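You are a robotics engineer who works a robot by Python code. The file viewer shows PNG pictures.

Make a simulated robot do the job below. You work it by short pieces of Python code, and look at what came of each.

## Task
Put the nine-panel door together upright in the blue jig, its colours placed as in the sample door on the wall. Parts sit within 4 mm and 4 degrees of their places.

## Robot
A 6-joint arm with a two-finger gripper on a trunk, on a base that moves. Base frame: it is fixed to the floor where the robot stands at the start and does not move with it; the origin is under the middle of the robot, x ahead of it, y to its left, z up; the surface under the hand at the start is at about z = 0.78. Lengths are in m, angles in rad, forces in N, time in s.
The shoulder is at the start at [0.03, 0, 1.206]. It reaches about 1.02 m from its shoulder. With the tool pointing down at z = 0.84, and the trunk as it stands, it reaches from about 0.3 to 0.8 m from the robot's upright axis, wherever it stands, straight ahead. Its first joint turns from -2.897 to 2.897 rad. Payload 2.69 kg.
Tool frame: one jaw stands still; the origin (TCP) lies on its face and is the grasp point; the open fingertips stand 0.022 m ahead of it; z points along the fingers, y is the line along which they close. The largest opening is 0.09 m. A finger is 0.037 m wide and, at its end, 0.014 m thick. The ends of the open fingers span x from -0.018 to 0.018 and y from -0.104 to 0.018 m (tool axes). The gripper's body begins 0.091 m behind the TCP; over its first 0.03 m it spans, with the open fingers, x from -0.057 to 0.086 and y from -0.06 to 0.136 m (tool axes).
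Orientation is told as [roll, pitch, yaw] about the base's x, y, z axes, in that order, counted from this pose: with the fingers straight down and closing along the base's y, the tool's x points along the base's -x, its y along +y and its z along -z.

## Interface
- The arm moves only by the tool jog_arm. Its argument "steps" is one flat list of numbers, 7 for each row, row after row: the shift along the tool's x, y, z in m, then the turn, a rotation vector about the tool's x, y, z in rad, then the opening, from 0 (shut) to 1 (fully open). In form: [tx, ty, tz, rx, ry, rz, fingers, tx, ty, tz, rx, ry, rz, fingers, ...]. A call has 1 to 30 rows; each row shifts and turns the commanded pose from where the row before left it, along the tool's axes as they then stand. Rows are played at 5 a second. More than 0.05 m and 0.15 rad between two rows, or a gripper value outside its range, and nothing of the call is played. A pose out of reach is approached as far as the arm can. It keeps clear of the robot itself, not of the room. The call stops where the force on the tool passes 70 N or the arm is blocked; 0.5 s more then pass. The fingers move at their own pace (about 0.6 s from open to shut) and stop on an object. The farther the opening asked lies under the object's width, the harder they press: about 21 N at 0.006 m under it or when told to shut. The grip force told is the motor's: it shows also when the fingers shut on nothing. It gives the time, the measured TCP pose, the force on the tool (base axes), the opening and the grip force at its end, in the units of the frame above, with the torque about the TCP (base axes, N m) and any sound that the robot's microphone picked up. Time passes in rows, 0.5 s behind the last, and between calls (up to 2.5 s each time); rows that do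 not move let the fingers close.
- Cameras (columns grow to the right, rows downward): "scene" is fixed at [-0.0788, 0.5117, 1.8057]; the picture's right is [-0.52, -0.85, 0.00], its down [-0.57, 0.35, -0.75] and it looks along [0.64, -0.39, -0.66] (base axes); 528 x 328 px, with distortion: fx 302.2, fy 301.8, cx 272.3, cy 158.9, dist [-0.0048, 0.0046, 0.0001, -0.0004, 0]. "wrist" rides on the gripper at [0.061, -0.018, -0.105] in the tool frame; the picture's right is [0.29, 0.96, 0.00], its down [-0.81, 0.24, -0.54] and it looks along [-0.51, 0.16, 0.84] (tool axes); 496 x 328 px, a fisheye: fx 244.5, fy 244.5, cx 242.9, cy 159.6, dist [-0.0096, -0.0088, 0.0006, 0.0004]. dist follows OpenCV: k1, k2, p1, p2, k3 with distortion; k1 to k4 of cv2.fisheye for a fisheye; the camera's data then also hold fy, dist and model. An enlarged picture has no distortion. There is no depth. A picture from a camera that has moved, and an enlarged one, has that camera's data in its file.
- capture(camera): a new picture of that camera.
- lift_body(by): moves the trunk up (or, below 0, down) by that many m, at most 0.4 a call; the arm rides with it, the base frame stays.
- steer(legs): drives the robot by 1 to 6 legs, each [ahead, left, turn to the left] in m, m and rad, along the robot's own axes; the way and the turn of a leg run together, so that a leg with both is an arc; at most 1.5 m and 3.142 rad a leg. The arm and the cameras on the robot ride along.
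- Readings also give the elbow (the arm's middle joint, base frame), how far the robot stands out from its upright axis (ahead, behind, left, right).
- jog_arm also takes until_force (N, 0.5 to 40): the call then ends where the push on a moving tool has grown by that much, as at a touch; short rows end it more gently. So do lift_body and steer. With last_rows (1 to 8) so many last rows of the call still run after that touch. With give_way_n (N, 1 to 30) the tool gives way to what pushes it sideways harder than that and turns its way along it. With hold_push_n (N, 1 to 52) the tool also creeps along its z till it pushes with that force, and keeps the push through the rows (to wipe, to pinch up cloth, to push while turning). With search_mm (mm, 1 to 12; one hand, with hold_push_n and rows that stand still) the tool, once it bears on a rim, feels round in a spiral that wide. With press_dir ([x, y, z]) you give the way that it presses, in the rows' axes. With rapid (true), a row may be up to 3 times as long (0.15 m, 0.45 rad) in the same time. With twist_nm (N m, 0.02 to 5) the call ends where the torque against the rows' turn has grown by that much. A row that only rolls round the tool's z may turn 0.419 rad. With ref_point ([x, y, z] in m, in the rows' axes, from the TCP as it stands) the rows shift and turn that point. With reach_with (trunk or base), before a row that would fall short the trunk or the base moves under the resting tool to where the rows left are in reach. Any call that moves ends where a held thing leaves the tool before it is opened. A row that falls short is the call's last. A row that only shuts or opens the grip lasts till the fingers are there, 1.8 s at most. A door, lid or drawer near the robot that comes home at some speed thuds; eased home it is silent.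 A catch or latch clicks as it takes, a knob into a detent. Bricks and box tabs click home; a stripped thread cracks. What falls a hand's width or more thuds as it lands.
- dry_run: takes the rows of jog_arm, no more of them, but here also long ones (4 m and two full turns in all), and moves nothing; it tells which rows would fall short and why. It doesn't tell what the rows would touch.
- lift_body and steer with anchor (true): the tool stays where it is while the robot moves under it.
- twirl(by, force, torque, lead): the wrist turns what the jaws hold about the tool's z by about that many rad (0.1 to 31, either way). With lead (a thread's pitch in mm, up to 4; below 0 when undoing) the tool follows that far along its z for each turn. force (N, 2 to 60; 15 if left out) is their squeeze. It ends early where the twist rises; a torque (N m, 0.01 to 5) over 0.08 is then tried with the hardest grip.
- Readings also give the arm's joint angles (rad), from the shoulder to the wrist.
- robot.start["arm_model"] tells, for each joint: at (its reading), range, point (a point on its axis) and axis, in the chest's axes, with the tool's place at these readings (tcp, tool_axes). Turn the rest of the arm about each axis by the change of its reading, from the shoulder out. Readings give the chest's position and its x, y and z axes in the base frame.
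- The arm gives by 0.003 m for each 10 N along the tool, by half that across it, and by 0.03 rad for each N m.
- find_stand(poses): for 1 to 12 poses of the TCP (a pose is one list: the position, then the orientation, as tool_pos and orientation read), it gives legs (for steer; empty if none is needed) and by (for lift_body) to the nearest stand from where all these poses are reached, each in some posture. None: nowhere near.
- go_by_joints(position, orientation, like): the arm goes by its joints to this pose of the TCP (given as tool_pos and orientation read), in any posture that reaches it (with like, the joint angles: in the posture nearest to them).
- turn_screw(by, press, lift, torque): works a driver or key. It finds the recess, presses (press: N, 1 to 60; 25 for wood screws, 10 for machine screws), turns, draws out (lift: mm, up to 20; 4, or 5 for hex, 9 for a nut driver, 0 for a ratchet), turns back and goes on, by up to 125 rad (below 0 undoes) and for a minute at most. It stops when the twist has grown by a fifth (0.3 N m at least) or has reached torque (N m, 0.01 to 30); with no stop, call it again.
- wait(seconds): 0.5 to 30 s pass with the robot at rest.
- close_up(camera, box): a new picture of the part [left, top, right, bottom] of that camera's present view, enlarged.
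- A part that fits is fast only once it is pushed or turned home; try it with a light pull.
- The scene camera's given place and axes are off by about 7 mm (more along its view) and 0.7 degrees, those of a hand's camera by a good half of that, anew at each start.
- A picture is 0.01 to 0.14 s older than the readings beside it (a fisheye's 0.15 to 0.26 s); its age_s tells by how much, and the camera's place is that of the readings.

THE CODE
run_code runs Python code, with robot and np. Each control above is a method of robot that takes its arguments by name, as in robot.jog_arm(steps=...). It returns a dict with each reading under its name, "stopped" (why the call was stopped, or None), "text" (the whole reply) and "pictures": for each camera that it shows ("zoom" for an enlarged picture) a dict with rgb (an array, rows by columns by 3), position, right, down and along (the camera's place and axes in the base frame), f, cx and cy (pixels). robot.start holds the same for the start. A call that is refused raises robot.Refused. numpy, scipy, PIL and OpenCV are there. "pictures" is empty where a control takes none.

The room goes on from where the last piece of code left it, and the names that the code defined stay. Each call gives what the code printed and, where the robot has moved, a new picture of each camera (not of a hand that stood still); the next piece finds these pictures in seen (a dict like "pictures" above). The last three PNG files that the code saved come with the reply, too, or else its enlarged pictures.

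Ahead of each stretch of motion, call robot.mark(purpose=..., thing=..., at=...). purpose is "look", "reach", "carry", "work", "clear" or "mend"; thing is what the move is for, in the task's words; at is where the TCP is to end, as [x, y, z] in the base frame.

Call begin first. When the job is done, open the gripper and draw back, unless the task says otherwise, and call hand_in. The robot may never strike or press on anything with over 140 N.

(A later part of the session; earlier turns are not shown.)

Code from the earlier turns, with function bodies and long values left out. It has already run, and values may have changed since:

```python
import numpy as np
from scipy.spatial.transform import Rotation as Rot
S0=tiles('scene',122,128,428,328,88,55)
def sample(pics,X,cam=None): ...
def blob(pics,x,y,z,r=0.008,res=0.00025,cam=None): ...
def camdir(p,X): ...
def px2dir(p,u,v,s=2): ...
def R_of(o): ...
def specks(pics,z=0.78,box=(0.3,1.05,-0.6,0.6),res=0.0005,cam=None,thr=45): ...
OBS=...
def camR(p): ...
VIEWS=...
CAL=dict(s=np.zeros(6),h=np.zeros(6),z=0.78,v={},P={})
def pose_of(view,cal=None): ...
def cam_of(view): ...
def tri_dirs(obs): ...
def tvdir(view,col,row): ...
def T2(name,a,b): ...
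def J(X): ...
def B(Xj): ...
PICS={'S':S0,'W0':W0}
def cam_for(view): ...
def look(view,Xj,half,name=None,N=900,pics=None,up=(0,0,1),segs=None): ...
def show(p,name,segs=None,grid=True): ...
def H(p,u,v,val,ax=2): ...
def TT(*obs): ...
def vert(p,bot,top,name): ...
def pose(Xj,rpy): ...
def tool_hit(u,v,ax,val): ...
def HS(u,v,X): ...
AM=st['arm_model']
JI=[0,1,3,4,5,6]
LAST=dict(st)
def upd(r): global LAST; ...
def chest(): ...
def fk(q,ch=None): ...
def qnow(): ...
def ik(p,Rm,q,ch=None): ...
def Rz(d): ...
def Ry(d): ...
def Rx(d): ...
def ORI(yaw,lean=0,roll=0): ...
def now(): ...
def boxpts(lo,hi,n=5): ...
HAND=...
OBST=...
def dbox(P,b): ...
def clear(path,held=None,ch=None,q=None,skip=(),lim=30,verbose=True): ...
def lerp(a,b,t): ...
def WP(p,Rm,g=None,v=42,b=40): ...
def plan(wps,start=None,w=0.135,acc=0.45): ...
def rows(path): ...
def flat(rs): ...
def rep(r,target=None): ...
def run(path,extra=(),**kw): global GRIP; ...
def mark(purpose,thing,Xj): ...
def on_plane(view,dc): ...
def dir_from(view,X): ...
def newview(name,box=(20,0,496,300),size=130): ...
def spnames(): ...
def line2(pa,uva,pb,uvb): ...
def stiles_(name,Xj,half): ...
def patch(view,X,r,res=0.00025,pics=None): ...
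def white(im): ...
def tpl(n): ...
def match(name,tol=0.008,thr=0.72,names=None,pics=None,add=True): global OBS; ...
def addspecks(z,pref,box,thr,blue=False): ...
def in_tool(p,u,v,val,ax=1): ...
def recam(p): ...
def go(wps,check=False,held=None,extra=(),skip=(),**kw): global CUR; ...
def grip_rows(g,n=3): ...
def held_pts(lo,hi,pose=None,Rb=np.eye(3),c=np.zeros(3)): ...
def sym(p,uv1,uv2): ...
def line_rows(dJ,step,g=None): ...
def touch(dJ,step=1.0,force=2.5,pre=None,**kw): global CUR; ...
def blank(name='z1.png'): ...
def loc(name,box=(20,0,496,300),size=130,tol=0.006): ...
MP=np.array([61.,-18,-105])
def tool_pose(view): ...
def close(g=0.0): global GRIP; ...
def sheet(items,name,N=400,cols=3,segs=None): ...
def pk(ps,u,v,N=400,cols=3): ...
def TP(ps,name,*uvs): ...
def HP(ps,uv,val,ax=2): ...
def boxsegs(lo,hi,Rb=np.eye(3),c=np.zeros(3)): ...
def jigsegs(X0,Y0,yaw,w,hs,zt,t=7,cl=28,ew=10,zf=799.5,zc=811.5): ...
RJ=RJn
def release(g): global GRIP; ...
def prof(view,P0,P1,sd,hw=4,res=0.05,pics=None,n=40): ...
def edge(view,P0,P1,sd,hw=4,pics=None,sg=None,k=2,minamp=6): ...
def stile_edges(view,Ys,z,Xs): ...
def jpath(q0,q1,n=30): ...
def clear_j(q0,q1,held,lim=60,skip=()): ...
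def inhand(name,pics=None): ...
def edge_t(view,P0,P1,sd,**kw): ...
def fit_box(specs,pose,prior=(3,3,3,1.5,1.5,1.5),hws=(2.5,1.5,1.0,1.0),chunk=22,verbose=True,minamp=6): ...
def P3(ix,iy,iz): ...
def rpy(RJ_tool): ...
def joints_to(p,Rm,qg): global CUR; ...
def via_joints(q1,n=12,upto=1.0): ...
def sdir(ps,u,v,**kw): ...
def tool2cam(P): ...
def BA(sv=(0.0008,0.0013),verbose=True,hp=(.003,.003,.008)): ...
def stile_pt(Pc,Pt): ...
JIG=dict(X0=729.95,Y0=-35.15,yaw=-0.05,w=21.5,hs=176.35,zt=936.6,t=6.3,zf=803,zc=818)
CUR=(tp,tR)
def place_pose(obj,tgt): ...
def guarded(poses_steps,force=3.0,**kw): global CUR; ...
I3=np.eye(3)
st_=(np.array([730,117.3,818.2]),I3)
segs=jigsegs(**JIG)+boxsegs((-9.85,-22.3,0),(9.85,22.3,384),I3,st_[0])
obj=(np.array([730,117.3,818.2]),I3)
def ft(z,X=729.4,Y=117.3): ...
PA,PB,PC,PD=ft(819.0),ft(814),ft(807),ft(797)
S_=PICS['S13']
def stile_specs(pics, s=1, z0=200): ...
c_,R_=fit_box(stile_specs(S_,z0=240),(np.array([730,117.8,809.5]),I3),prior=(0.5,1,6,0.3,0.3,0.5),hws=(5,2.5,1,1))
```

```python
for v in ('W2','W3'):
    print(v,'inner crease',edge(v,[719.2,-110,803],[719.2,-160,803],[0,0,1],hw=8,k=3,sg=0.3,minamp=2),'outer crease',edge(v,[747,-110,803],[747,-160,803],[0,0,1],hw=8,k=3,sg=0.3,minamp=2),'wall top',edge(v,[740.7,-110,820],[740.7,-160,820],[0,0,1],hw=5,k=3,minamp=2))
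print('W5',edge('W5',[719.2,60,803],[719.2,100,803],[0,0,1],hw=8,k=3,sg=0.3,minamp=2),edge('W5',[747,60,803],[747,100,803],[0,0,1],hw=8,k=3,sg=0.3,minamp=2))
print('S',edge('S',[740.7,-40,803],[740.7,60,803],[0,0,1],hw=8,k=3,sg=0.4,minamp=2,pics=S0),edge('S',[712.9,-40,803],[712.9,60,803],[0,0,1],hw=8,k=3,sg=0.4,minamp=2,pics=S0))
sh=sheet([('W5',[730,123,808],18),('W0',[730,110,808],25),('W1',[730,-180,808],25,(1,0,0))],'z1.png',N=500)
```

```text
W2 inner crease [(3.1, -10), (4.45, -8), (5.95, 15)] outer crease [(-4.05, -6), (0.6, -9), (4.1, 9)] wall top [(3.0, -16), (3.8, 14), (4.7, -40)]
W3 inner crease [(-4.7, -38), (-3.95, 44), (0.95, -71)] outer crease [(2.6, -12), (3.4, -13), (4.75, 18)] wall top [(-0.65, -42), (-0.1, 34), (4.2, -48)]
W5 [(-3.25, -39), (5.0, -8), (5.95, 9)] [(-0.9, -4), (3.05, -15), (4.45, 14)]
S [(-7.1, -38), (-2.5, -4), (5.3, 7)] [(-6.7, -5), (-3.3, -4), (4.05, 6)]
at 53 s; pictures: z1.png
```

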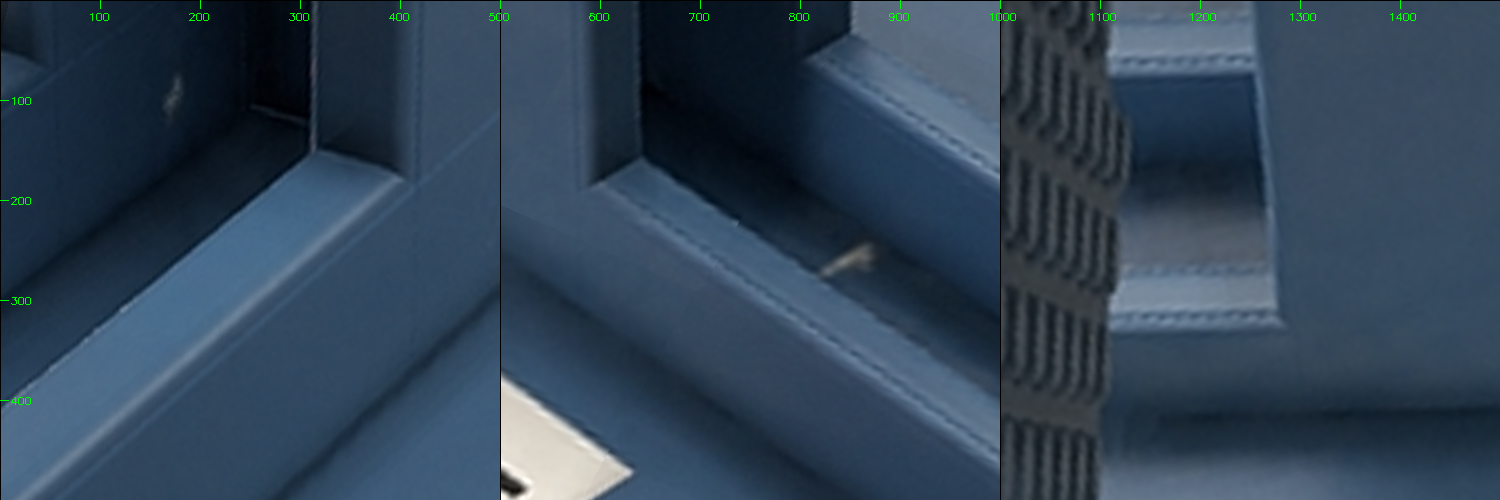

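```python
JIG.update(zf=807.3,zc=823)
p0,R0_=CUR
mark('work','left stile',p0+[0,2,0])
r=guarded([(p0+[0,0.3,0.8],R0_,1),(p0+[0,3.0,0.8],R0_,0.7)],force=2.0)
print(CUR[0]-p0)
newview('H5',box=(150,0,400,120),size=120)
sh=sheet([('H4',[720,138,936],16),('H5',[720,138,936],16)],'z1.png',N=500,cols=2)
```

```text
t=54.5 p=[ 723.3  141.4 1010.7] F=[ 0.5 -0.7 -0.9] T=[-0.03  0.01  0.  ] open=44.2 grip=21.1 q=[-0.42  1.01  2.16  0.36 -1.61  0.  ] err=[ 1.6 -0.8 -0.2] rot=[-0.39  0.04 -0.26]
  STOPPED: stopped in row 5: the force on the tool changed by as much as was asked; the commanded pose now lies on the row's line, as far along as the tool got
  > joints allow a turn about the tool's z of: [2.967, -2.967]
  > stopped in row 5: the force on the tool changed by as much as was asked; the commanded pose now lies on the row's line, as far along as the tool got
[0.     2.4078 0.8   ]
at 55 s; pictures: scene, wrist, z1.png
```

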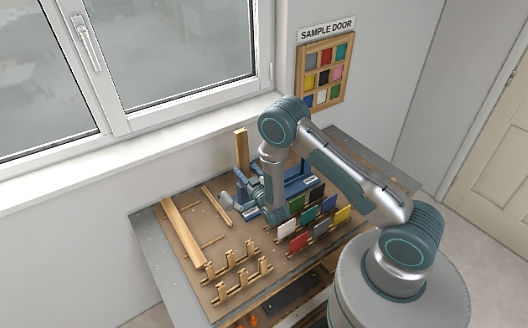

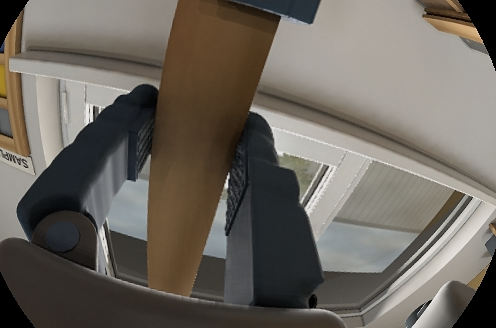

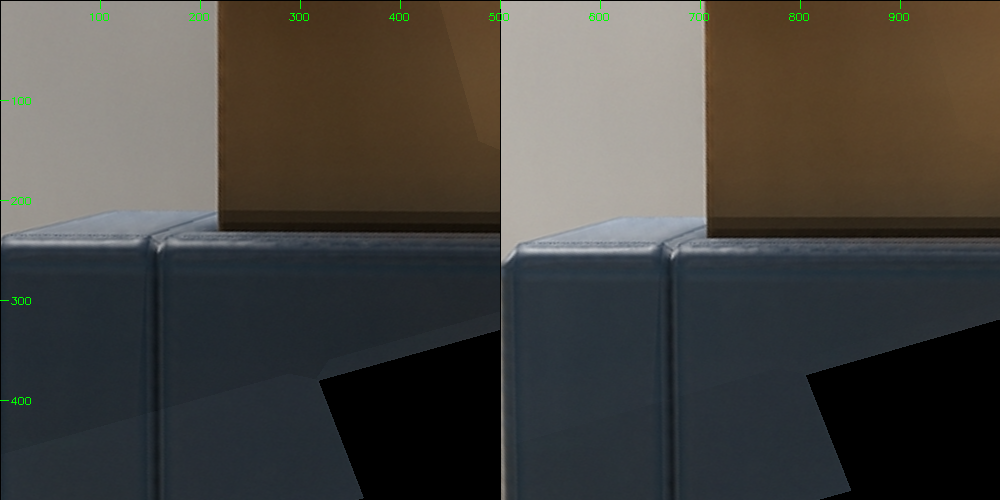

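```python
p0,R0_=CUR
r=guarded([(p0+[0,0.2,1.3],R0_,1.5),(p0+[0,2.6,1.3],R0_,0.6)],force=3.0)
print(CUR[0]-p0)
newview('H6',box=(150,0,400,120),size=120)
sh=sheet([('H5',[720,138,936],16),('H6',[720,138,936],16)],'z1.png',N=500,cols=2)
```

```text
t=55.9 p=[ 722.5  141.4 1010.8] F=[-1.2 -2.3 -2.5] T=[-0.11  0.04 -0.01] open=44.2 grip=20.7 q=[-0.42  1.01  2.16  0.36 -1.61  0.01] err=[ 0.8 -0.9 -0.2] rot=[-0.09  0.04 -0.03]
  STOPPED: stopped in row 4: the force on the tool changed by as much as was asked; the commanded pose now lies on the row's line, as far along as the tool got
  > joints allow a turn about the tool's z of: [2.967, -2.967]
  > stopped in row 4: the force on the tool changed by as much as was asked; the commanded pose now lies on the row's line, as far along as the tool got
[0.     0.0139 0.0901]
at 56 s; pictures: scene, wrist, z1.png
```

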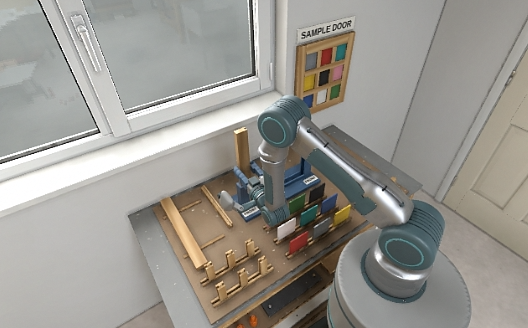

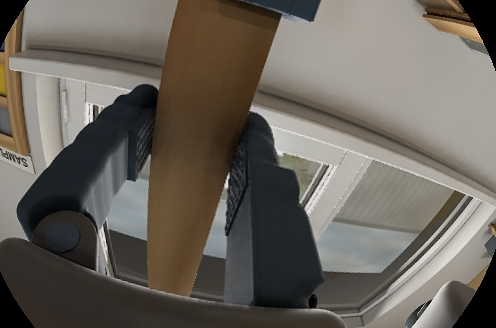

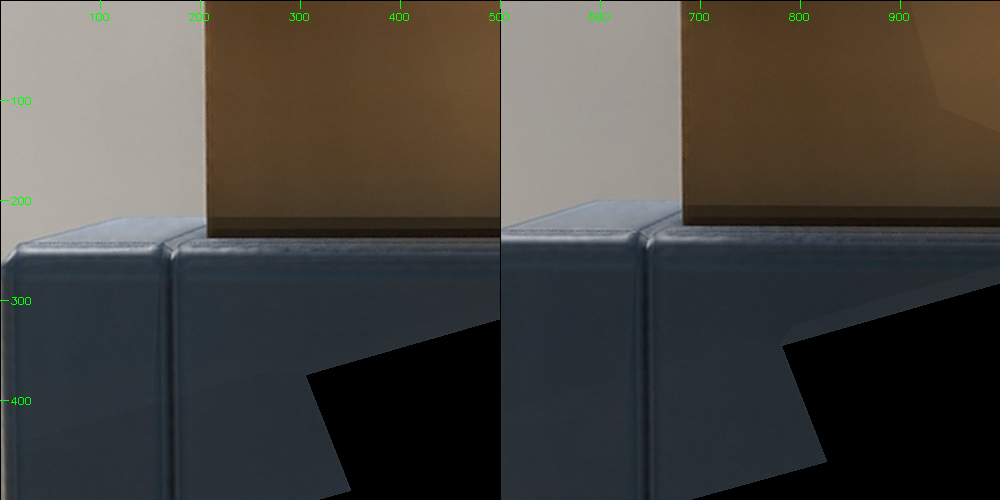

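```python
p0,R0_=CUR;CUR=(p0+[0,0.3,1.2],R0_);p0=CUR[0]
r=go([WP(p0+[0,-0.3,-2.0],R0_,v=1.5)])
mark('clear','left stile',p0+[-70,3,20])
r=release(0.66)
OBST['stileL']=((719,96,807),(741,142,1193));OBST['stiles']=((566,380,789),(953,427,817))
gpA=np.array([752,380.4,814.5]);RgA=ORI(180)
p0=CUR[0];back=[WP(p0+[-8,2.5,0],R0_,v=15,b=5),WP(p0+[-75,5,25],R0_)]
path=plan(back,start=CUR);q0=clear(path,verbose=False)[-1]
q1,e=ik(B(gpA+[-25,-4,90]),RJ@RgA,np.array([-0.6,1.2,1.0,0,0.9,-2.6]));print(q0,q1,e);clear_j(q0,q1,None,lim=70)
print(np.array([p for p,_ in jpath(q0,q1,11)]).round())
```

```text
t=56.5 p=[ 723.4  141.8 1010.6] F=[-1.2  0.1 -1.3] T=[-0.09 -0.06 -0.08] open=44.2 grip=20.8 q=[-0.42  1.02  2.16  0.36 -1.61  0.01] err=[ 1.7 -0.5  0.4] rot=[-0.1  -0.08 -0.2 ]
  > joints allow a turn about the tool's z of: [2.967, -2.967]
t=57.3 p=[ 723.4  142.2 1011. ] F=[-0.2 -0.4  0.3] T=[0.02 0.01 0.01] open=59.7 grip=0.0 q=[-0.42  1.02  2.16  0.36 -1.61  0.01] err=[ 1.6 -0.1  0.8] rot=[-0.19 -0.09 -0.32]
  > mean force: [-0.53, -0.91, -1.05]
  > joints allow a turn about the tool's z of: [2.967, -2.967]
[-0.5014  0.9549  2.3658  0.4497 -1.7387  0.0779] [-0.6009  1.1655  1.033   0.0018  0.9416 -2.6036] 4.278685867793019e-07
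{('cam', 'panels'): (42, 4), ('body', 'muntins'): (35, 7), ('cam', 'muntins'): (57, 5), ('pod', 'muntins'): (-27, 11), ('neck', 'muntins'): (53, 7), ('pod', 'stiles'): (12, 15), ('body', 'stileL'): (46, 10), ('pod', 'bench'): (11, 13), ('body', 'postL'): (37, 11), ('cam', 'postL'): (38, 12), ('cam', 'stileL'): (50, 12), ('body', 'midL'): (61, 14), ('pod', 'midL'): (53, 20), ('pod', 'postL'): (38, 27), ('pod', 'stileL'): (40, 28)}
[[ 647.  147. 1035.]
 [ 684.  181.  987.]
 [ 713.  218.  946.]
 [ 734.  257.  912.]
 [ 748.  294.  886.]
 [ 754.  327.  868.]
 [ 755.  352.  858.]
 [ 752.  370.  857.]
 [ 745.  380.  865.]
 [ 737.  382.  880.]
 [ 727.  376.  905.]]
at 57 s; pictures: scene, wrist
```

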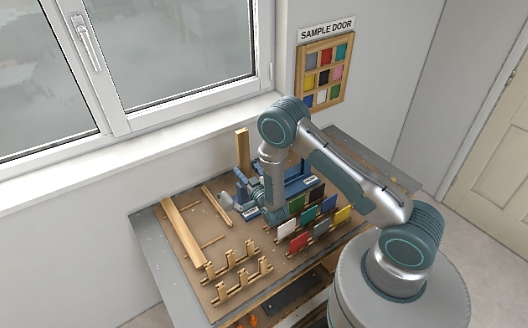

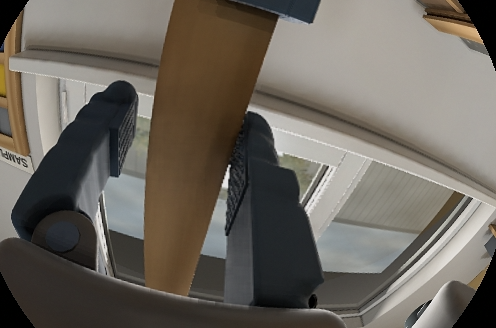

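```python
def bez(Qs,n):
    from math import comb
    Qs=np.array(Qs);m=len(Qs)-1
    return np.array([sum(comb(m,k)*t**k*(1-t)**(m-k)*Qs[k] for k in range(m+1)) for t in np.linspace(0,1,n)])
def clear_q(Qs,held=None,lim=60,skip=()):
    best={}
    for k,q in enumerate(Qs):
        P,Q,pts,axs=fk(q);p=J(P);Rm=RJ.T@Q;pj=np.array([J(x) for x in pts]);aj=axs@RJ
        parts={n:(p+v@Rm.T,0) for n,v in HAND.items()};parts['wrist']=(pj[4]+np.outer(np.linspace(-25,25,5),aj[4]),55);parts['fore']=(pj[4]+np.outer(np.linspace(0,1,14),pj[3]-pj[4]),52)
        parts['fing']=(p+boxpts((-18,-95,-90),(18,28,24),4)@Rm.T,0)
        if held is not None: parts['held']=(p+held@Rm.T,0)
        for n,(P,rad) in parts.items():
            for m,b in OBST.items():
                if m in skip: continue
                d=dbox(P,b).min()-rad
                if d<best.get((n,m),(lim,))[0]: best[(n,m)]=(round(float(d)),k)
    print(best)
def q_wps(Qs):
    """waypoints along a joint path, shifted by the arm model's present error"""
    P,Q,_,_=fk(qnow());dp=CUR[0]-J(P);dR=CUR[1]@(RJ.T@Q).T;out=[]
    for q in Qs:
        P,Q,_,_=fk(q);out.append(WP(J(P)+dp,dR@RJ.T@Q,b=100))
    return out
back=[WP(p0+[-8,2.5,0],R0_,v=15,b=5),WP(p0+[-55,6,25],R0_,b=30)]
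q0=clear(plan(back,start=CUR),verbose=False)[-1]
qa=np.array([-0.55,0.45,2.3,0.2,-0.9,-0.3]);qb=np.array([-0.62,0.55,1.5,0.0,0.7,-2.3])
Qs=bez([q0,qa,qb,q1],25);clear_q(Qs,lim=70);print(np.array([J(fk(q)[0]) for q in Qs[::3]]).round(),Qs[::3].round(2))
wps=back+q_wps(Qs[2:-1:2])+[WP(gpA+[0,-4,48],RgA,v=28)]
path=plan(wps,start=CUR,w=0.14);print(len(path),robot.dry_run(steps=flat(rows(path)[:30]))['text'])
```

```text
{('cam', 'panels'): (66, 0), ('fing', 'stileL'): (-11, 3), ('body', 'stileL'): (63, 8), ('pod', 'stileL'): (41, 21), ('pod', 'postL'): (68, 24), ('fing', 'stiles'): (63, 24)}
[[ 667.  148. 1035.]
 [ 694.  199. 1060.]
 [ 716.  257. 1072.]
 [ 729.  311. 1076.]
 [ 734.  352. 1075.]
 [ 735.  376. 1065.]
 [ 735.  385. 1041.]
 [ 733.  385.  991.]
 [ 727.  376.  905.]] [[-0.48  0.95  2.32  0.42 -1.69  0.05]
 [-0.51  0.79  2.28  0.34 -1.36 -0.15]
 [-0.53  0.69  2.18  0.26 -0.98 -0.47]
 [-0.55  0.64  2.03  0.19 -0.57 -0.86]
 [-0.57  0.64  1.84  0.13 -0.17 -1.29]
 [-0.59  0.7   1.64  0.08  0.21 -1.72]
 [-0.6   0.8   1.43  0.04  0.54 -2.11]
 [-0.6   0.96  1.22  0.01  0.79 -2.42]
 [-0.6   1.17  1.03  0.    0.94 -2.6 ]]
30 would fall short: row 16, 17, 18, 19, 20, 21, 22, 23, 24, 25 (row 16: the arm can't take that pose from this posture; short by 0.002 m and 0.052 rad; another posture of the arm reaches the last pose; with reach_with the robot looks for a place from which the rows are in reach)
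at 58 s; pictures: scene, wrist
```

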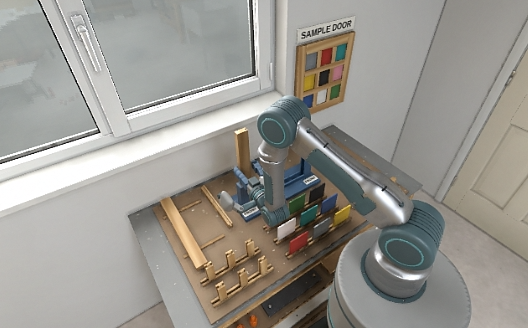

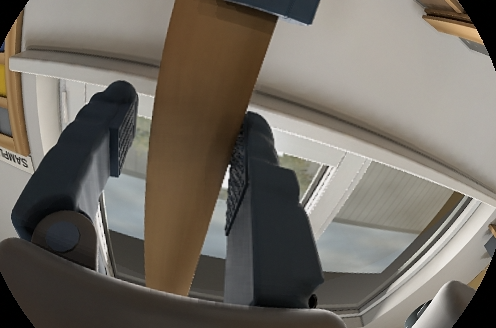

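```python
print(LAST['joint angles']);P,Q,_,_=fk(qnow());print(J(P)-now()[0],np.degrees(Rot.from_matrix(RJ.T@Q@now()[1].T).as_rotvec()),np.degrees(Rot.from_matrix(RJ.T@Q@CUR[1].T).as_rotvec()))
back=[WP(p0+[-8,2.5,0],R0_,v=15,b=5),WP(p0+[-60,8,20],R0_,b=30)]
q0=clear(plan(back,start=CUR),verbose=False)[-1]
for qa,qb in [([-0.75,0.55,2.55,0.4,-1.2,-0.2],[-0.62,0.45,1.5,-0.1,0.9,-1.6]),([-0.75,0.55,2.55,0.2,-1.2,0.0],[-0.62,0.45,1.5,-0.2,1.0,-0.9])]:
    Qs=bez([q0,qa,qb,q1],25);clear_q(Qs,lim=70)
    for dy in (0,0.4,-0.4):
        w_=q_wps(Qs[2:-1:2])
        for x in w_: x['R']=Rz(dy)@x['R']
        wps=back+w_+[WP(gpA+[0,-4,48],RgA,v=28)]
        path=plan(wps,start=CUR,w=0.145);print(dy,len(path),robot.dry_run(steps=flat(rows(path)[:30]))['text'][:150])
```

```text
[-0.415, 1.018, 0.0, 2.159, 0.361, -1.611, 0.009]
[-3.7362  0.9048  1.5543] [-0.0327  0.0442  0.0782] [-0.2247 -0.0503 -0.2387]
{('cam', 'panels'): (61, 0), ('fing', 'stileL'): (20, 4), ('pod', 'stileL'): (47, 22), ('pod', 'postL'): (68, 24), ('fing', 'stiles'): (63, 24)}
0 29 would fall short: row 15, 16, 17, 18, 19, 20, 21, 22 (row 15: the arm can't take that pose from this posture; short by 0.006 m and 0.14 rad; another p
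0.4 29 would fall short: row 15, 16, 17, 18, 19, 20 (row 15: the arm can't take that pose from this posture; short by 0.006 m and 0.14 rad; another posture o
-0.4 29 every row is in reach
{('cam', 'panels'): (61, 0), ('fing', 'stileL'): (24, 4), ('pod', 'stileL'): (48, 23), ('pod', 'postL'): (68, 24), ('fing', 'stiles'): (63, 24)}
0 29 would fall short: row 14, 15, 16, 17, 18, 19, 20, 21, 22, 23, 24, 25 (row 14: the arm can't take that pose from this posture; short by 0.006 m and 0.1
0.4 29 would fall short: row 14, 15, 16, 17, 18, 19 (row 14: the arm can't take that pose from this posture; short by 0.006 m and 0.14 rad; another posture o
-0.4 29 every row is in reach
at 58 s; pictures: scene, wrist
```

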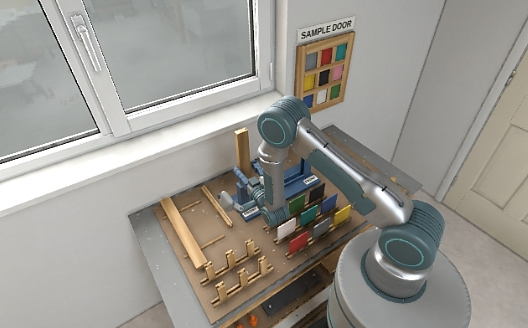

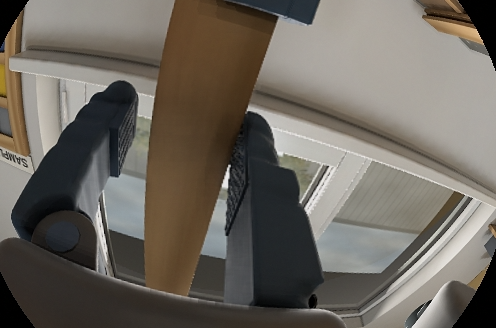

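```python
Qs=bez([q0,[-0.78,0.55,2.58,0.2,-1.2,0.0],[-0.62,0.45,1.5,-0.2,1.0,-0.9],q1],25);clear_q(Qs,lim=70)
def with_dy(dy):
    w_=q_wps(Qs[2:-1:2])
    for x in w_: x['R']=Rz(dy)@x['R']
    return back+w_+[WP(gpA+[0,-4,48],RgA,v=28)]
for dy in (-2.0,-1.6,-1.2,-1.0,-0.8,-0.6,-0.4,-0.2):
    path=plan(with_dy(dy),start=CUR,w=0.145);print(dy,len(path),robot.dry_run(steps=flat(rows(path)[:30]))['text'][:70])
```

```text
{('cam', 'panels'): (61, 0), ('fing', 'stileL'): (29, 3), ('pod', 'stileL'): (48, 23), ('pod', 'postL'): (68, 24), ('fing', 'stiles'): (63, 24)}
-2.0 29 would fall short: row 14, 15, 16 (row 14: the arm can't take that pose
-1.6 29 would fall short: row 14, 15, 16 (row 14: the arm can't take that pose
-1.2 29 every row is in reach
-1.0 29 every row is in reach
-0.8 29 every row is in reach
-0.6 29 every row is in reach
-0.4 29 every row is in reach
-0.2 29 every row is in reach
at 58 s; pictures: scene, wrist
```

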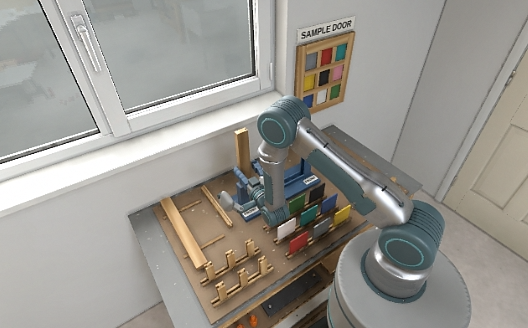

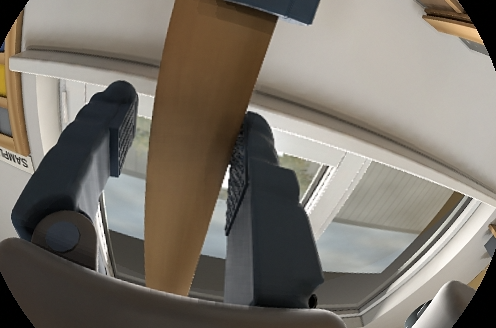

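```python
mark('reach','right stile',gpA)
r=go(with_dy(-0.65),w=0.145)
tp,tR=loc('W11')
for X in (620,680,720,780,820): print(X,[edge('W11',[X-8,Y,816.8],[X+8,Y,816.8],[0,1,0],k=1) for Y in (381.3,426)])
print('near end',edge('W11',[568,390,816.8],[568,418,816.8],[1,0,0],k=2,sg=0.3),'S far',edge('S',[952,390,816.8],[952,418,816.8],[1,0,0],k=2,pics=S0),'S near',edge('S',[568,400,816.8],[568,422,816.8],[1,0,0],k=2,pics=S0))
a=look('W11',[730,400,817],110,'z1.png',up=(-1,0,0))
```

```text
t=64.0 p=[753.5 376.  861.1] F=[0.  0.7 0.2] T=[-0.01  0.01 -0.01] open=59.7 grip=0.0 q=[-0.58  1.3   0.86 -0.    0.98 -2.62] err=[ 1.5 -0.4 -1.4] rot=[-0.17 -0.06 -0.13]
  > joints allow a turn about the tool's z of: [5.585, -0.349]
W11 cand 12 matched 11 mean off [0.33 1.63]
W11 cand 12 matched 12 mean off [-0.04 -0.03]
hand [ 4.29  0.03 -7.6  -4.97  0.29  5.25] z 789.07 rms 0.37
vision [755.6 376.  862.9] minus CUR [ 3.6 -0.4  0.4] [ 0.04 -0.37 -0.19] e [-0.9 -1.4  0.1  1.7 -1.6 -2.1]
620 [[(1.15, 29)], [(0.65, -22)]]
680 [[(0.9, 47)], [(0.9, -35)]]
720 [[(1.15, 18)], [(0.5, -20)]]
780 [[(0.8, 41)], [(0.8, -24)]]
820 [[(0.75, 54)], [(0.75, -34)]]
near end [(-1.8, -8), (-0.65, 63)] S far [(0.1, -6)] S near [(-0.65, 67), (0.65, -7)]
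at 64 s; pictures: scene, wrist, z1.png
```

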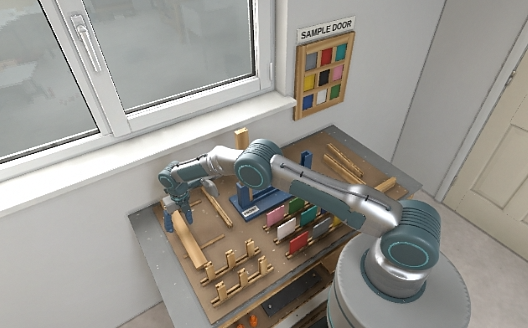

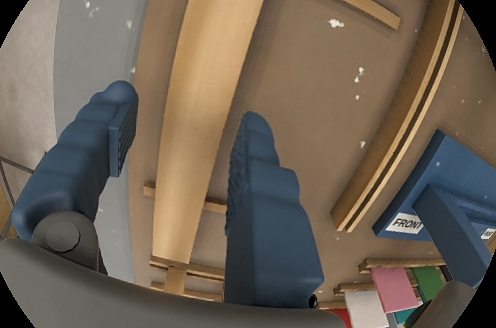

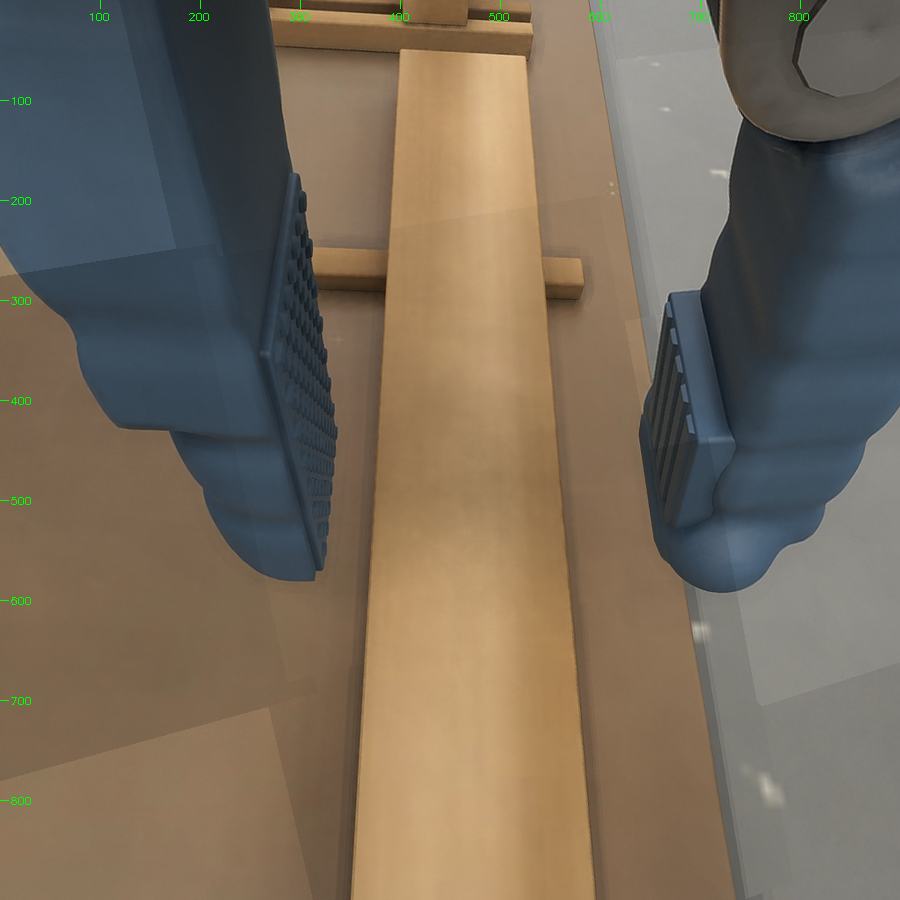

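```python
CUR=tool_pose('W11');gpA=np.array([752.3,381.3,814.5])
r=go([WP(gpA+[0,-1.8,22],RgA,v=22,b=8),WP(gpA,RgA,v=8)])
if r['wrist_force'][2]<2: r=close()
tp,tR=loc('W12')
for X in (620,680,720,780,800): print(X,[edge('W12',[X-8,Y,816.8],[X+8,Y,816.8],[0,1,0],k=1) for Y in (382.2,426.8)])
held=held_pts((567.4,382,797),(951.8,426.8,816.8),pose=(tp,tR));CUR=(tp,tR);blank()
```

```text
t=65.4 p=[751.1 380.8 814.8] F=[-0.9 -0.  -1. ] T=[-0.02 -0.01  0.01] open=59.7 grip=0.2 q=[-0.59  1.4   0.79  0.    0.96 -2.61] err=[-1.2 -0.5  0.3] rot=[ 0.06  0.4  -0.18]
  > joints allow a turn about the tool's z of: [5.585, -0.349]
t=66.4 p=[751.1 381.5 813.7] F=[-0.7 -0.8  0.9] T=[ 0.02 -0.09 -0.07] open=44.5 grip=20.4 q=[-0.59  1.4   0.78 -0.    0.96 -2.61] err=[-1.2  0.2 -0.8] rot=[-0.17  0.29 -0.18]
  > mean force: [-0.19, -0.11, 0.43]
  > joints allow a turn about the tool's z of: [5.585, -0.349]
W12 cand 8 matched 8 mean off [-0.19  0.64]
W12 cand 8 matched 8 mean off [-0. -0.]
hand [ 4.45  0.13 -7.6  -4.75  0.18  5.3 ] z 789.1 rms 0.37
vision [751.6 381.8 814.6] minus CUR [-0.7  0.5  0.1] [-0.15  0.21 -0.22] e [-0.2 -0.9 -0.2  0.7 -0.8 -0.1]
620 [[(-0.3, 26)], [(-0.9, -26)]]
680 [[(-0.7, 41)], [(-0.75, -23)]]
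720 [[(-0.55, 21)], [(-1.15, -22)]]
780 [[(-1.05, 56)], [(-1.0, -48)]]
800 [[(-1.15, 58)], [(-1.05, -44)]]
at 66 s; pictures: scene, wrist, 344_zoom.png, 345_zoom.png, 346_zoom.png
```

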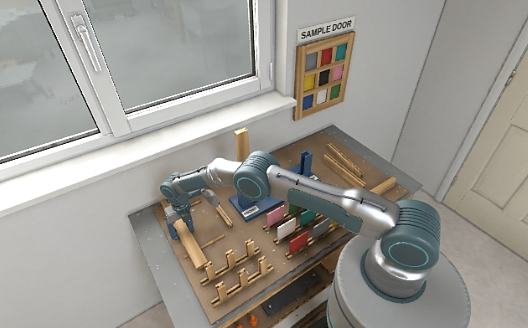

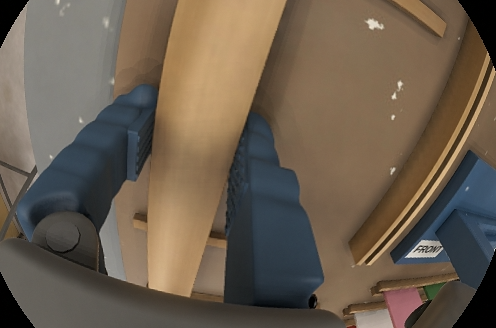

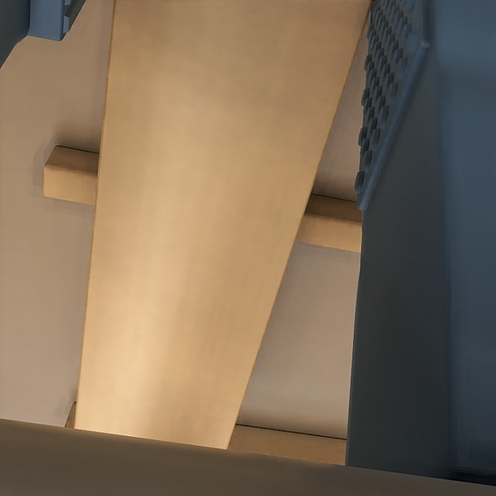

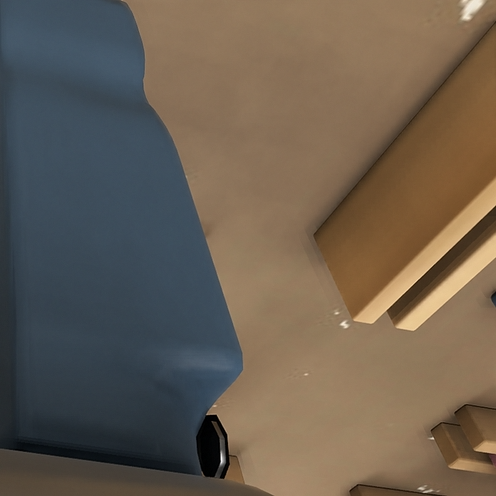

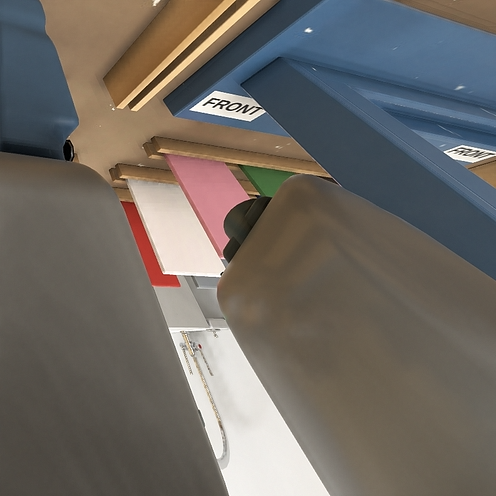

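```python
del OBST['stiles']
def self_clear(Qs,held):
    m=(1e9,)
    for k,q in enumerate(Qs):
        P,Q,pts,axs=fk(q);H_=J(P)+held@(RJ.T@Q).T;pj=np.array([J(x) for x in pts])
        for a_,b_,rad in ((pj[0],pj[1],95),(pj[1],pj[2],85),(pj[2],pj[4],70)):
            d=b_-a_;t=np.clip((H_-a_)@d/(d@d),0,1);m=min(m,(round(np.linalg.norm(H_-a_-t[:,None]*d,axis=1).min()-rad),k))
    print('self',m)
lift=[WP([748,381,935],RgA,b=60,v=34),WP([670,385,1060],ORI(165))]
path=go(lift,check=True,held=held,skip=('bench',));q0=clear(path,verbose=False)[-1]
q1,e=ik(B([722,-164.8,1235]),RJ@ORI(0,90),np.array([0.4,0.4,2.2,-0.3,-1.0,0.1]));print(q0,q1)
for qa,qb in [([-0.75,0.35,1.5,0,0.9,-0.6],[-0.2,-0.05,2.0,0.1,0.0,0.3]),([-0.8,0.25,1.6,0,0.9,-0.4],[-0.1,-0.1,2.05,0.15,-0.3,0.2])]:
    Qs=bez([q0,qa,qb,q1],31);clear_q(Qs,held,lim=90);self_clear(Qs,held);print(np.array([J(fk(q)[0]) for q in Qs[::5]]).round())
```

```text
rows 9
ikerr 0.0001 qmin [-0.66  0.83  0.75  0.    0.98 -2.61] qmax [-0.59  1.41  1.26  0.    1.05 -2.29] dq 0.09 {}
[-0.6563  0.8283  1.2647  0.0023  1.0458 -2.2866] [ 0.3796  0.4473  2.2484 -0.4822 -1.1716  0.2044]
{('pod', 'stileL'): (71, 27), ('held', 'sill'): (63, 0), ('held', 'stileL'): (-6, 10)}
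self (166, 0)
[[ 670.  385. 1060.]
 [ 672.  384. 1166.]
 [ 704.  329. 1242.]
 [ 751.  225. 1291.]
 [ 783.   83. 1311.]
 [ 777.  -62. 1296.]
 [ 722. -165. 1235.]]
{('pod', 'stileL'): (80, 0), ('held', 'sill'): (63, 0), ('held', 'stileL'): (6, 17)}
self (166, 0)
[[ 670.  385. 1060.]
 [ 662.  387. 1177.]
 [ 698.  328. 1261.]
 [ 750.  213. 1319.]
 [ 781.   62. 1346.]
 [ 769.  -79. 1324.]
 [ 722. -165. 1235.]]
at 66 s; pictures: none, as the robot has not moved
```

```python
from scipy.optimize import minimize
AX=np.array([AM['axis'][i] for i in JI]);AX/=np.linalg.norm(AX,axis=1)[:,None];PT=np.array([AM['point'][i] for i in JI]);AT=np.array(AM['at'])[JI]
KK=np.array([[[0,-a[2],a[1]],[a[2],0,-a[0]],[-a[1],a[0],0]] for a in AX])
def fkv(Qs):
    cp,cR=chest();n=len(Qs);Rm=np.tile(RJ.T@cR,(n,1,1));t=np.tile(RJ.T@cp,(n,1));pts=[];axs=[]
    for k in range(6):
        pts.append(Rm@PT[k]+t);axs.append(Rm@AX[k]);a=(Qs[:,k]-AT[k])[:,None,None]
        Ri=np.eye(3)+np.sin(a)*KK[k]+(1-np.cos(a))*KK[k]@KK[k];t=np.einsum('nij,nj->ni',Rm,PT[k]-Ri@PT[k])+t;Rm=Rm@Ri
    return (Rm@np.array(AM['tcp'])+t)*1000,Rm@np.array(AM['tool_axes']).T,np.stack(pts,1)*1000,np.stack(axs,1)
HANDC=np.concatenate([boxpts((-57,-65,-150),(86,60,-91),3),boxpts((-42,60,-200),(42,180,-85),3),boxpts((-18,-95,-90),(18,28,24),3)])
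def opt_arc(q0,q1,g,held=None,want=65,obs=None,n=25):
    pts_t=HANDC if held is None else np.r_[HANDC,held];obs=obs or list(OBST)
    def cost(x):
        Qs=bez([q0,*x.reshape(-1,6),q1],n);P,Rm,pts,axs=fkv(Qs);W=P[:,None]+np.einsum('nij,kj->nki',Rm,pts_t);F=pts[:,4,None]+np.linspace(0,1,8)[None,:,None]*(pts[:,3]-pts[:,4])[:,None]
        c=0
        for m in obs:
            d=np.minimum(dbox(W,OBST[m]).min(1),dbox(F,OBST[m]).min(1)-60);lim=np.minimum(want,np.minimum(d[0]+np.arange(n)*8,d[-1]+np.arange(n)[::-1]*8));c+=(np.clip(lim-d,0,None)**2).sum()*0.002
        dR=np.arccos(np.clip((np.einsum('nij,nij->n',Rm[1:],Rm[:-1])-1)/2,-1,1))
        c+=n*((np.diff(Qs,axis=0)**2).sum()*0.3+(dR**2).sum()+((np.diff(P,axis=0)/300)**2).sum())+(np.clip(Qs[:,2]-2.45,0,None)**2).sum()*100
        return c
    s=minimize(cost,np.ravel(g),method='L-BFGS-B',options=dict(maxiter=60));print('cost',s.fun,s.x.reshape(-1,6).round(2));return bez([q0,*s.x.reshape(-1,6),q1],31)
Qs=opt_arc(q0,q1,[[-0.9,0.25,1.6,0,0.9,-0.4],[-0.1,-0.3,2.2,0.15,-0.3,0.2]],held[::2],obs=['stileL','sill','wall','postR','muntins','panels'])
clear_q(Qs,held,lim=90);self_clear(Qs,held);print(np.c_[fkv(Qs)[0],Qs][::3].round(2))
```

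```text
cost 20.378034119292025 [[-0.65  0.28  1.78 -0.06  0.4  -1.45]
 [-0.14  0.1   2.14 -0.53 -0.58 -0.53]]
{('pod', 'stileL'): (60, 20), ('held', 'sill'): (59, 1), ('held', 'stileL'): (59, 12), ('body', 'stileL'): (67, 18), ('fing', 'stileL'): (58, 16)}
self (166, 0)
[[ 670.    385.   1060.     -0.66    0.83    1.26    0.      1.05   -2.29]
 [ 686.27  375.27 1112.87   -0.64    0.68    1.41   -0.03    0.84   -2.03]
 [ 709.66  347.53 1159.34   -0.59    0.55    1.55   -0.08    0.62   -1.78]
 [ 735.08  305.75 1200.14   -0.53    0.44    1.68   -0.14    0.39   -1.52]
 [ 757.34  253.77 1234.71   -0.44    0.36    1.8    -0.21    0.16   -1.26]
 [ 772.73  195.04 1261.44   -0.33    0.3     1.91   -0.28   -0.08   -1.  ]
 [ 779.58  131.91 1278.57   -0.21    0.27    2.     -0.35   -0.32   -0.75]
 [ 777.81   65.21 1284.88   -0.07    0.27    2.09   -0.41   -0.55   -0.5 ]
 [ 767.92   -5.67 1279.95    0.07    0.3     2.16   -0.46   -0.77   -0.26]
 [ 749.82  -82.06 1263.62    0.23    0.36    2.21   -0.48   -0.98   -0.02]
 [ 722.   -164.8  1235.      0.38    0.45    2.25   -0.48   -1.17    0.2 ]]
at 66 s; pictures: none, as the robot has not moved
```

```python
mark('carry','right stile',[722,-166,1010])
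r=go(lift)
ctrl=[[-0.65,0.28,1.78,-0.06,0.4,-1.45],[-0.14,0.1,2.14,-0.53,-0.58,-0.53]]
Qs=bez([qnow(),*ctrl,q1],31);clear_q(Qs,held,lim=90)
def scan(mk,dys,w):
    ok=[]
    for dy in dys:
        path=plan(mk(dy),start=CUR,w=w);t=robot.dry_run(steps=flat(rows(path)[:30]))['text']
        if 'every row' in t: ok.append(dy)
    print('rows',len(path)-1,'ok',ok,'' if ok else t);return ok
hovR=np.array([723.5,-164.6,1153])
def mk(dy):
    w_=q_wps(Qs[2:-1:2])
    for x in w_: x['R']=Rz(dy)@x['R']
    return w_+[WP(hovR+[-1,0,55],ORI(0,90),b=25,v=32),WP(hovR,ORI(0,90),v=24)]
ok=scan(mk,[-1.6,-1.2,-0.8,-0.4,0,0.4,0.8,1.2,1.6],0.135)
newview('H7',box=(100,0,360,310),size=135)
for v in ('W12','H7'):
    print(v,[(x,edge_t(v,[x-8,-0.5,-2.2],[x+8,-0.5,-2.2],[0,1,0],k=1),edge_t(v,[x-8,-45,-2.2],[x+8,-45,-2.2],[0,1,0],k=1)) for x in (55,30,-60,-110,-150)])
```

```text
t=68.6 p=[ 669.3  382.3 1059.4] F=[-0.1 -0.2 -2.3] T=[-0.05  0.04  0.02] open=44.5 grip=20.7 q=[-0.66  0.82  1.28  0.    1.04 -2.3 ] err=[-0.7 -2.7 -0.6] rot=[-0.04  0.31  0.48]
  > joints allow a turn about the tool's z of: [5.236, -0.698]
{('pod', 'stileL'): (61, 20), ('held', 'sill'): (63, 1), ('held', 'stileL'): (59, 12), ('body', 'stileL'): (69, 18), ('fing', 'stileL'): (59, 16)}
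rows 28 ok [-0.4, 0, 0.4] 
W12 [(55, [(1.05, -63)], [(0.75, 45)]), (30, [(1.05, -56)], [(0.8, 45)]), (-60, [(1.0, -41)], [(0.95, 29)]), (-110, [(0.85, -27)], [(1.45, 26)]), (-150, [(0.85, -25)], [(1.5, 26)])]
H7 [(55, [(0.6, -31)], [(0.8, 30)]), (30, [(0.65, -31)], [(0.8, 27)]), (-60, [(1.1, 88)], [(0.9, -57)]), (-110, [(1.1, 74)], [(0.95, -48)]), (-150, [(1.15, 63)], [(1.0, -57)])]
at 69 s; pictures: scene, wrist, 361_zoom.png, 362_zoom.png, 363_zoom.png
```

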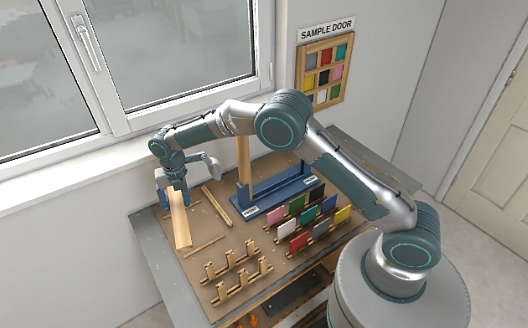

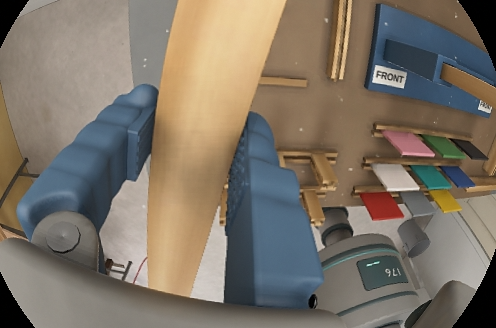

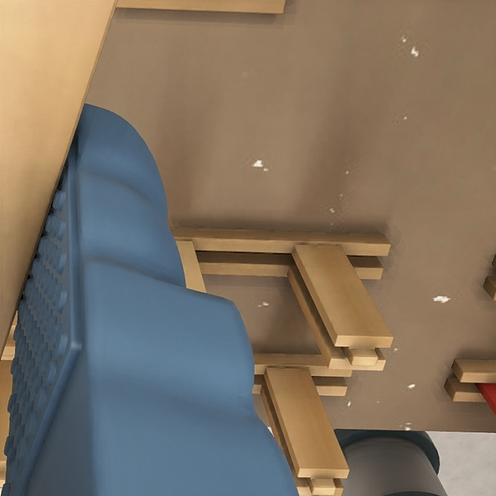

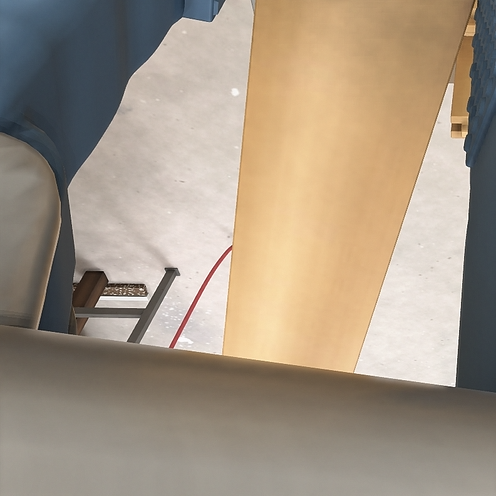

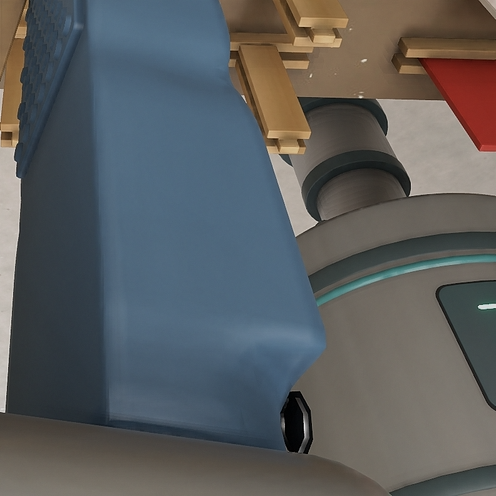

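```python
loc('W13',box=(230,0,496,240),size=95)
r=go(mk(0.0),w=0.135)
stiles_('S14',[730,-190,1130],290)
a=look('S',[730,-190,1130],290,'z1.png',pics=PICS['S14'],N=1000)
```

```text
W13 cand 8 matched 8 mean off [-5.03 -0.7 ]
W13 cand 5 matched 5 mean off [-2.66 -0.38]
hand [ 4.53 -0.22 -7.88 -4.55  0.44  4.73] z 789.14 rms 0.54
vision [ 673.2  383.4 1058.1] minus CUR [ 3.2 -1.6 -1.9] [0.08 0.1  0.66] e [ 2.9 -0.2 -1.2 -0.3 -0.2  2.3]
t=75.2 p=[ 724.5 -167.4 1150.8] F=[ 0.1  0.4 -2.6] T=[ 0.04  0.03 -0.04] open=44.5 grip=21.0 q=[ 0.37  0.65  2.24 -0.45 -1.34  0.11] err=[ 1.  -2.8 -2.2] rot=[0.17 0.22 0.01]
  > joints allow a turn about the tool's z of: [2.793, -2.967]
at 75 s; pictures: scene, wrist, z1.png
```

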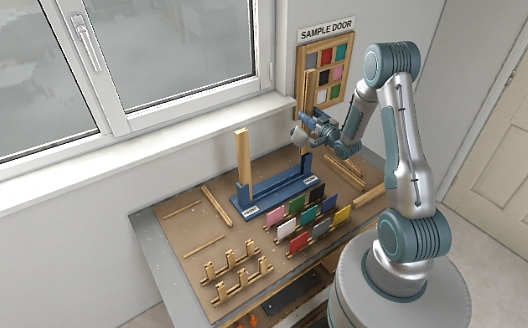

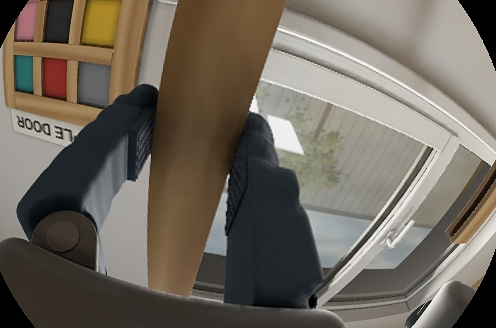

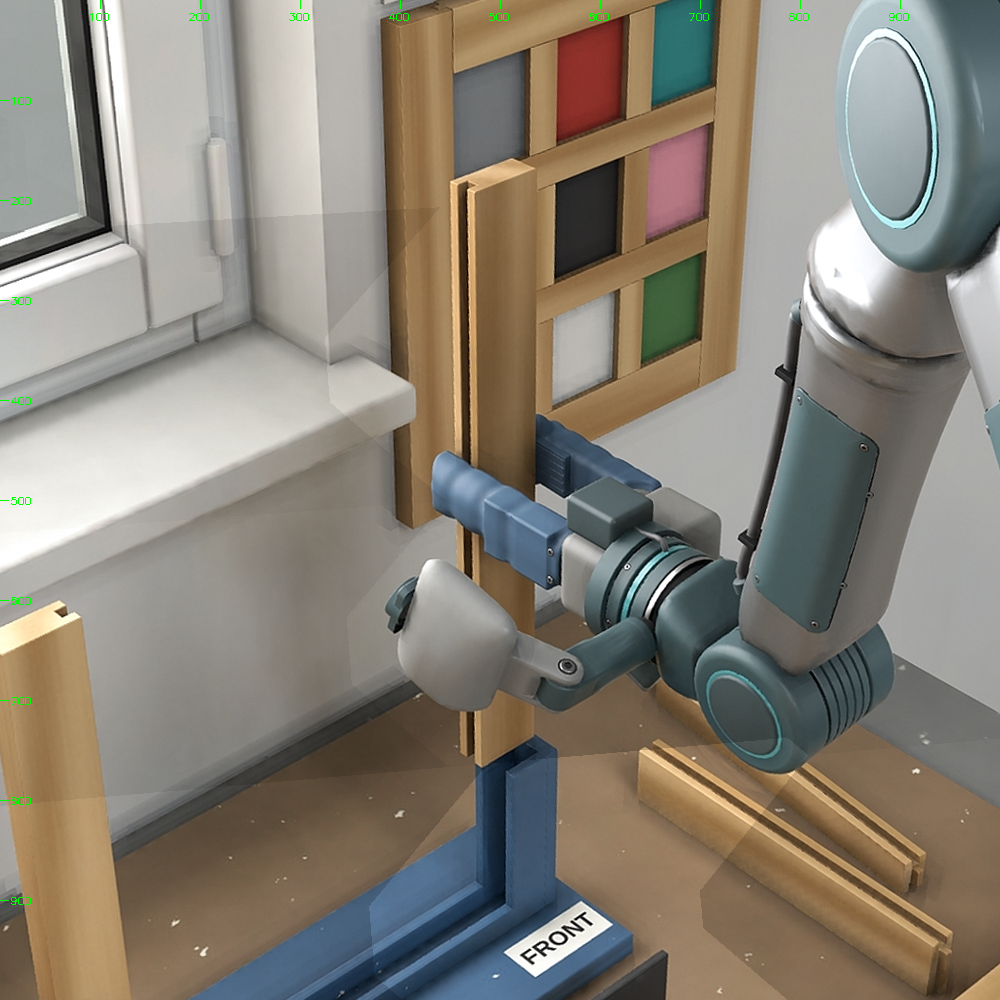

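```python
OBS=[o for o in OBS if o[0]!='W13'];CAL['v'].pop('W13');r=BA(verbose=False);print((CAL['h']*1000).round(2),CAL['z'],np.sqrt((r**2).mean()))
newview('H8',box=(100,0,360,310),size=135)
print('H8',[(x,edge_t('H8',[x-8,-0.5,-2.2],[x+8,-0.5,-2.2],[0,1,0],k=1),edge_t('H8',[x-8,-45,-2.2],[x+8,-45,-2.2],[0,1,0],k=1)) for x in (55,30,-60,-110,-150)])
def best_tool(view):
    tp,tR=tool_pose(view);Mm=np.mean([R_of(V['ori']).T@(V['pos']-V['tcp']) for V in VIEWS.values()],0)*1000
    p2=now()[0]+now()[1]@(Mm-MP);print('cam',tp.round(1),'read',p2.round(1))
    return (tp+p2)/2,Rot.from_matrix([tR,now()[1]]).mean().as_matrix()
tp,tR=best_tool('H8');t12,R12=tool_pose('W12')
foot_t=R12.T@(np.array([951.8,403.4,806.95])-t12);print('foot in tool',foot_t);foot_t[1]=-21.9
Rst=tR@R12.T@Rz(180)@ORI(0,90).T@Ry(0)@np.eye(3);Rst=tR@(R12.T@ORI(180))@ORI(0,90).T
cst=tp+tR@foot_t;print(cst,np.degrees(Rot.from_matrix(Rst).as_rotvec()))
S_=PICS['S14'];w,t,L=22.3,9.85,384
specs=[('S',S_,(t,w,L-3),(t,w,260)),('S',S_,(-t,w,L-3),(-t,w,260)),('S',S_,(-t,-w,L-3),(-t,-w,230)),('S',S_,(t,w-2,L),(t,-w+2,L)),('S',S_,(-t,w-2,L),(-t,-w+2,L)),
       ('S',S_,(-t,w-2,0),(-t,-w+2,0)),('S',S_,(t,w,2),(t,w,30)),('S',S_,(-t,w,2),(-t,w,40)),('S',S_,(-t,-w,2),(-t,-w,28))]
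c_,R_=fit_box(specs,(cst,Rst),prior=(1.4,1.0,1.2,0.15,0.35,0.3),hws=(4,2,1,1));print(c_,np.degrees(Rot.from_matrix(R_).as_rotvec()))
segs=jigsegs(**JIG)+boxsegs((-t,-w,0),(t,w,L),R_,c_)
sh=sheet([('S',c_+[0,-5,-5],38,None,S_),('S',c_+[0,0,384],35,None,S_),('S',[730,-203,932],26)],'z1.png',N=500,segs=segs)
```

```text
[ 4.52  0.21 -7.68 -4.76  0.18  5.33] 0.7891721788994277 0.37650287469855903
H8 [(55, [(1.15, 86)], [(0.85, -94)]), (30, [(1.15, 84)], [(0.9, -87)]), (-60, [(1.1, 57)], [(1.0, -108)]), (-110, [(1.15, -62)], [(1.1, -83)]), (-150, [(1.15, -73)], [(1.15, -66)])]
cam [ 724.7 -165.9 1149.8] read [ 723.7 -168.  1150.7]
foot in tool [200.1835 -22.3147   6.7847]
[ 729.9339 -188.2844  949.9872] [-0.0694  0.5206 -0.0795]
shift [-0.27  1.19 -0.61] +- [0.57 0.54 0.61] rot [ 0.33  0.16 -0.03] +- [0.08 0.08 0.18]
 res {0: (5, 0.21), 1: (5, -0.04), 2: (7, -0.05), 3: (2, -0.03), 4: (2, 0.32), 5: (2, -0.17), 6: (1, -0.14), 7: (2, 0.09), 8: (1, 0.22)}
[ 729.6609 -187.0987  949.3764] [ 0.2561  0.681  -0.1069]
at 75 s; pictures: z1.png
```

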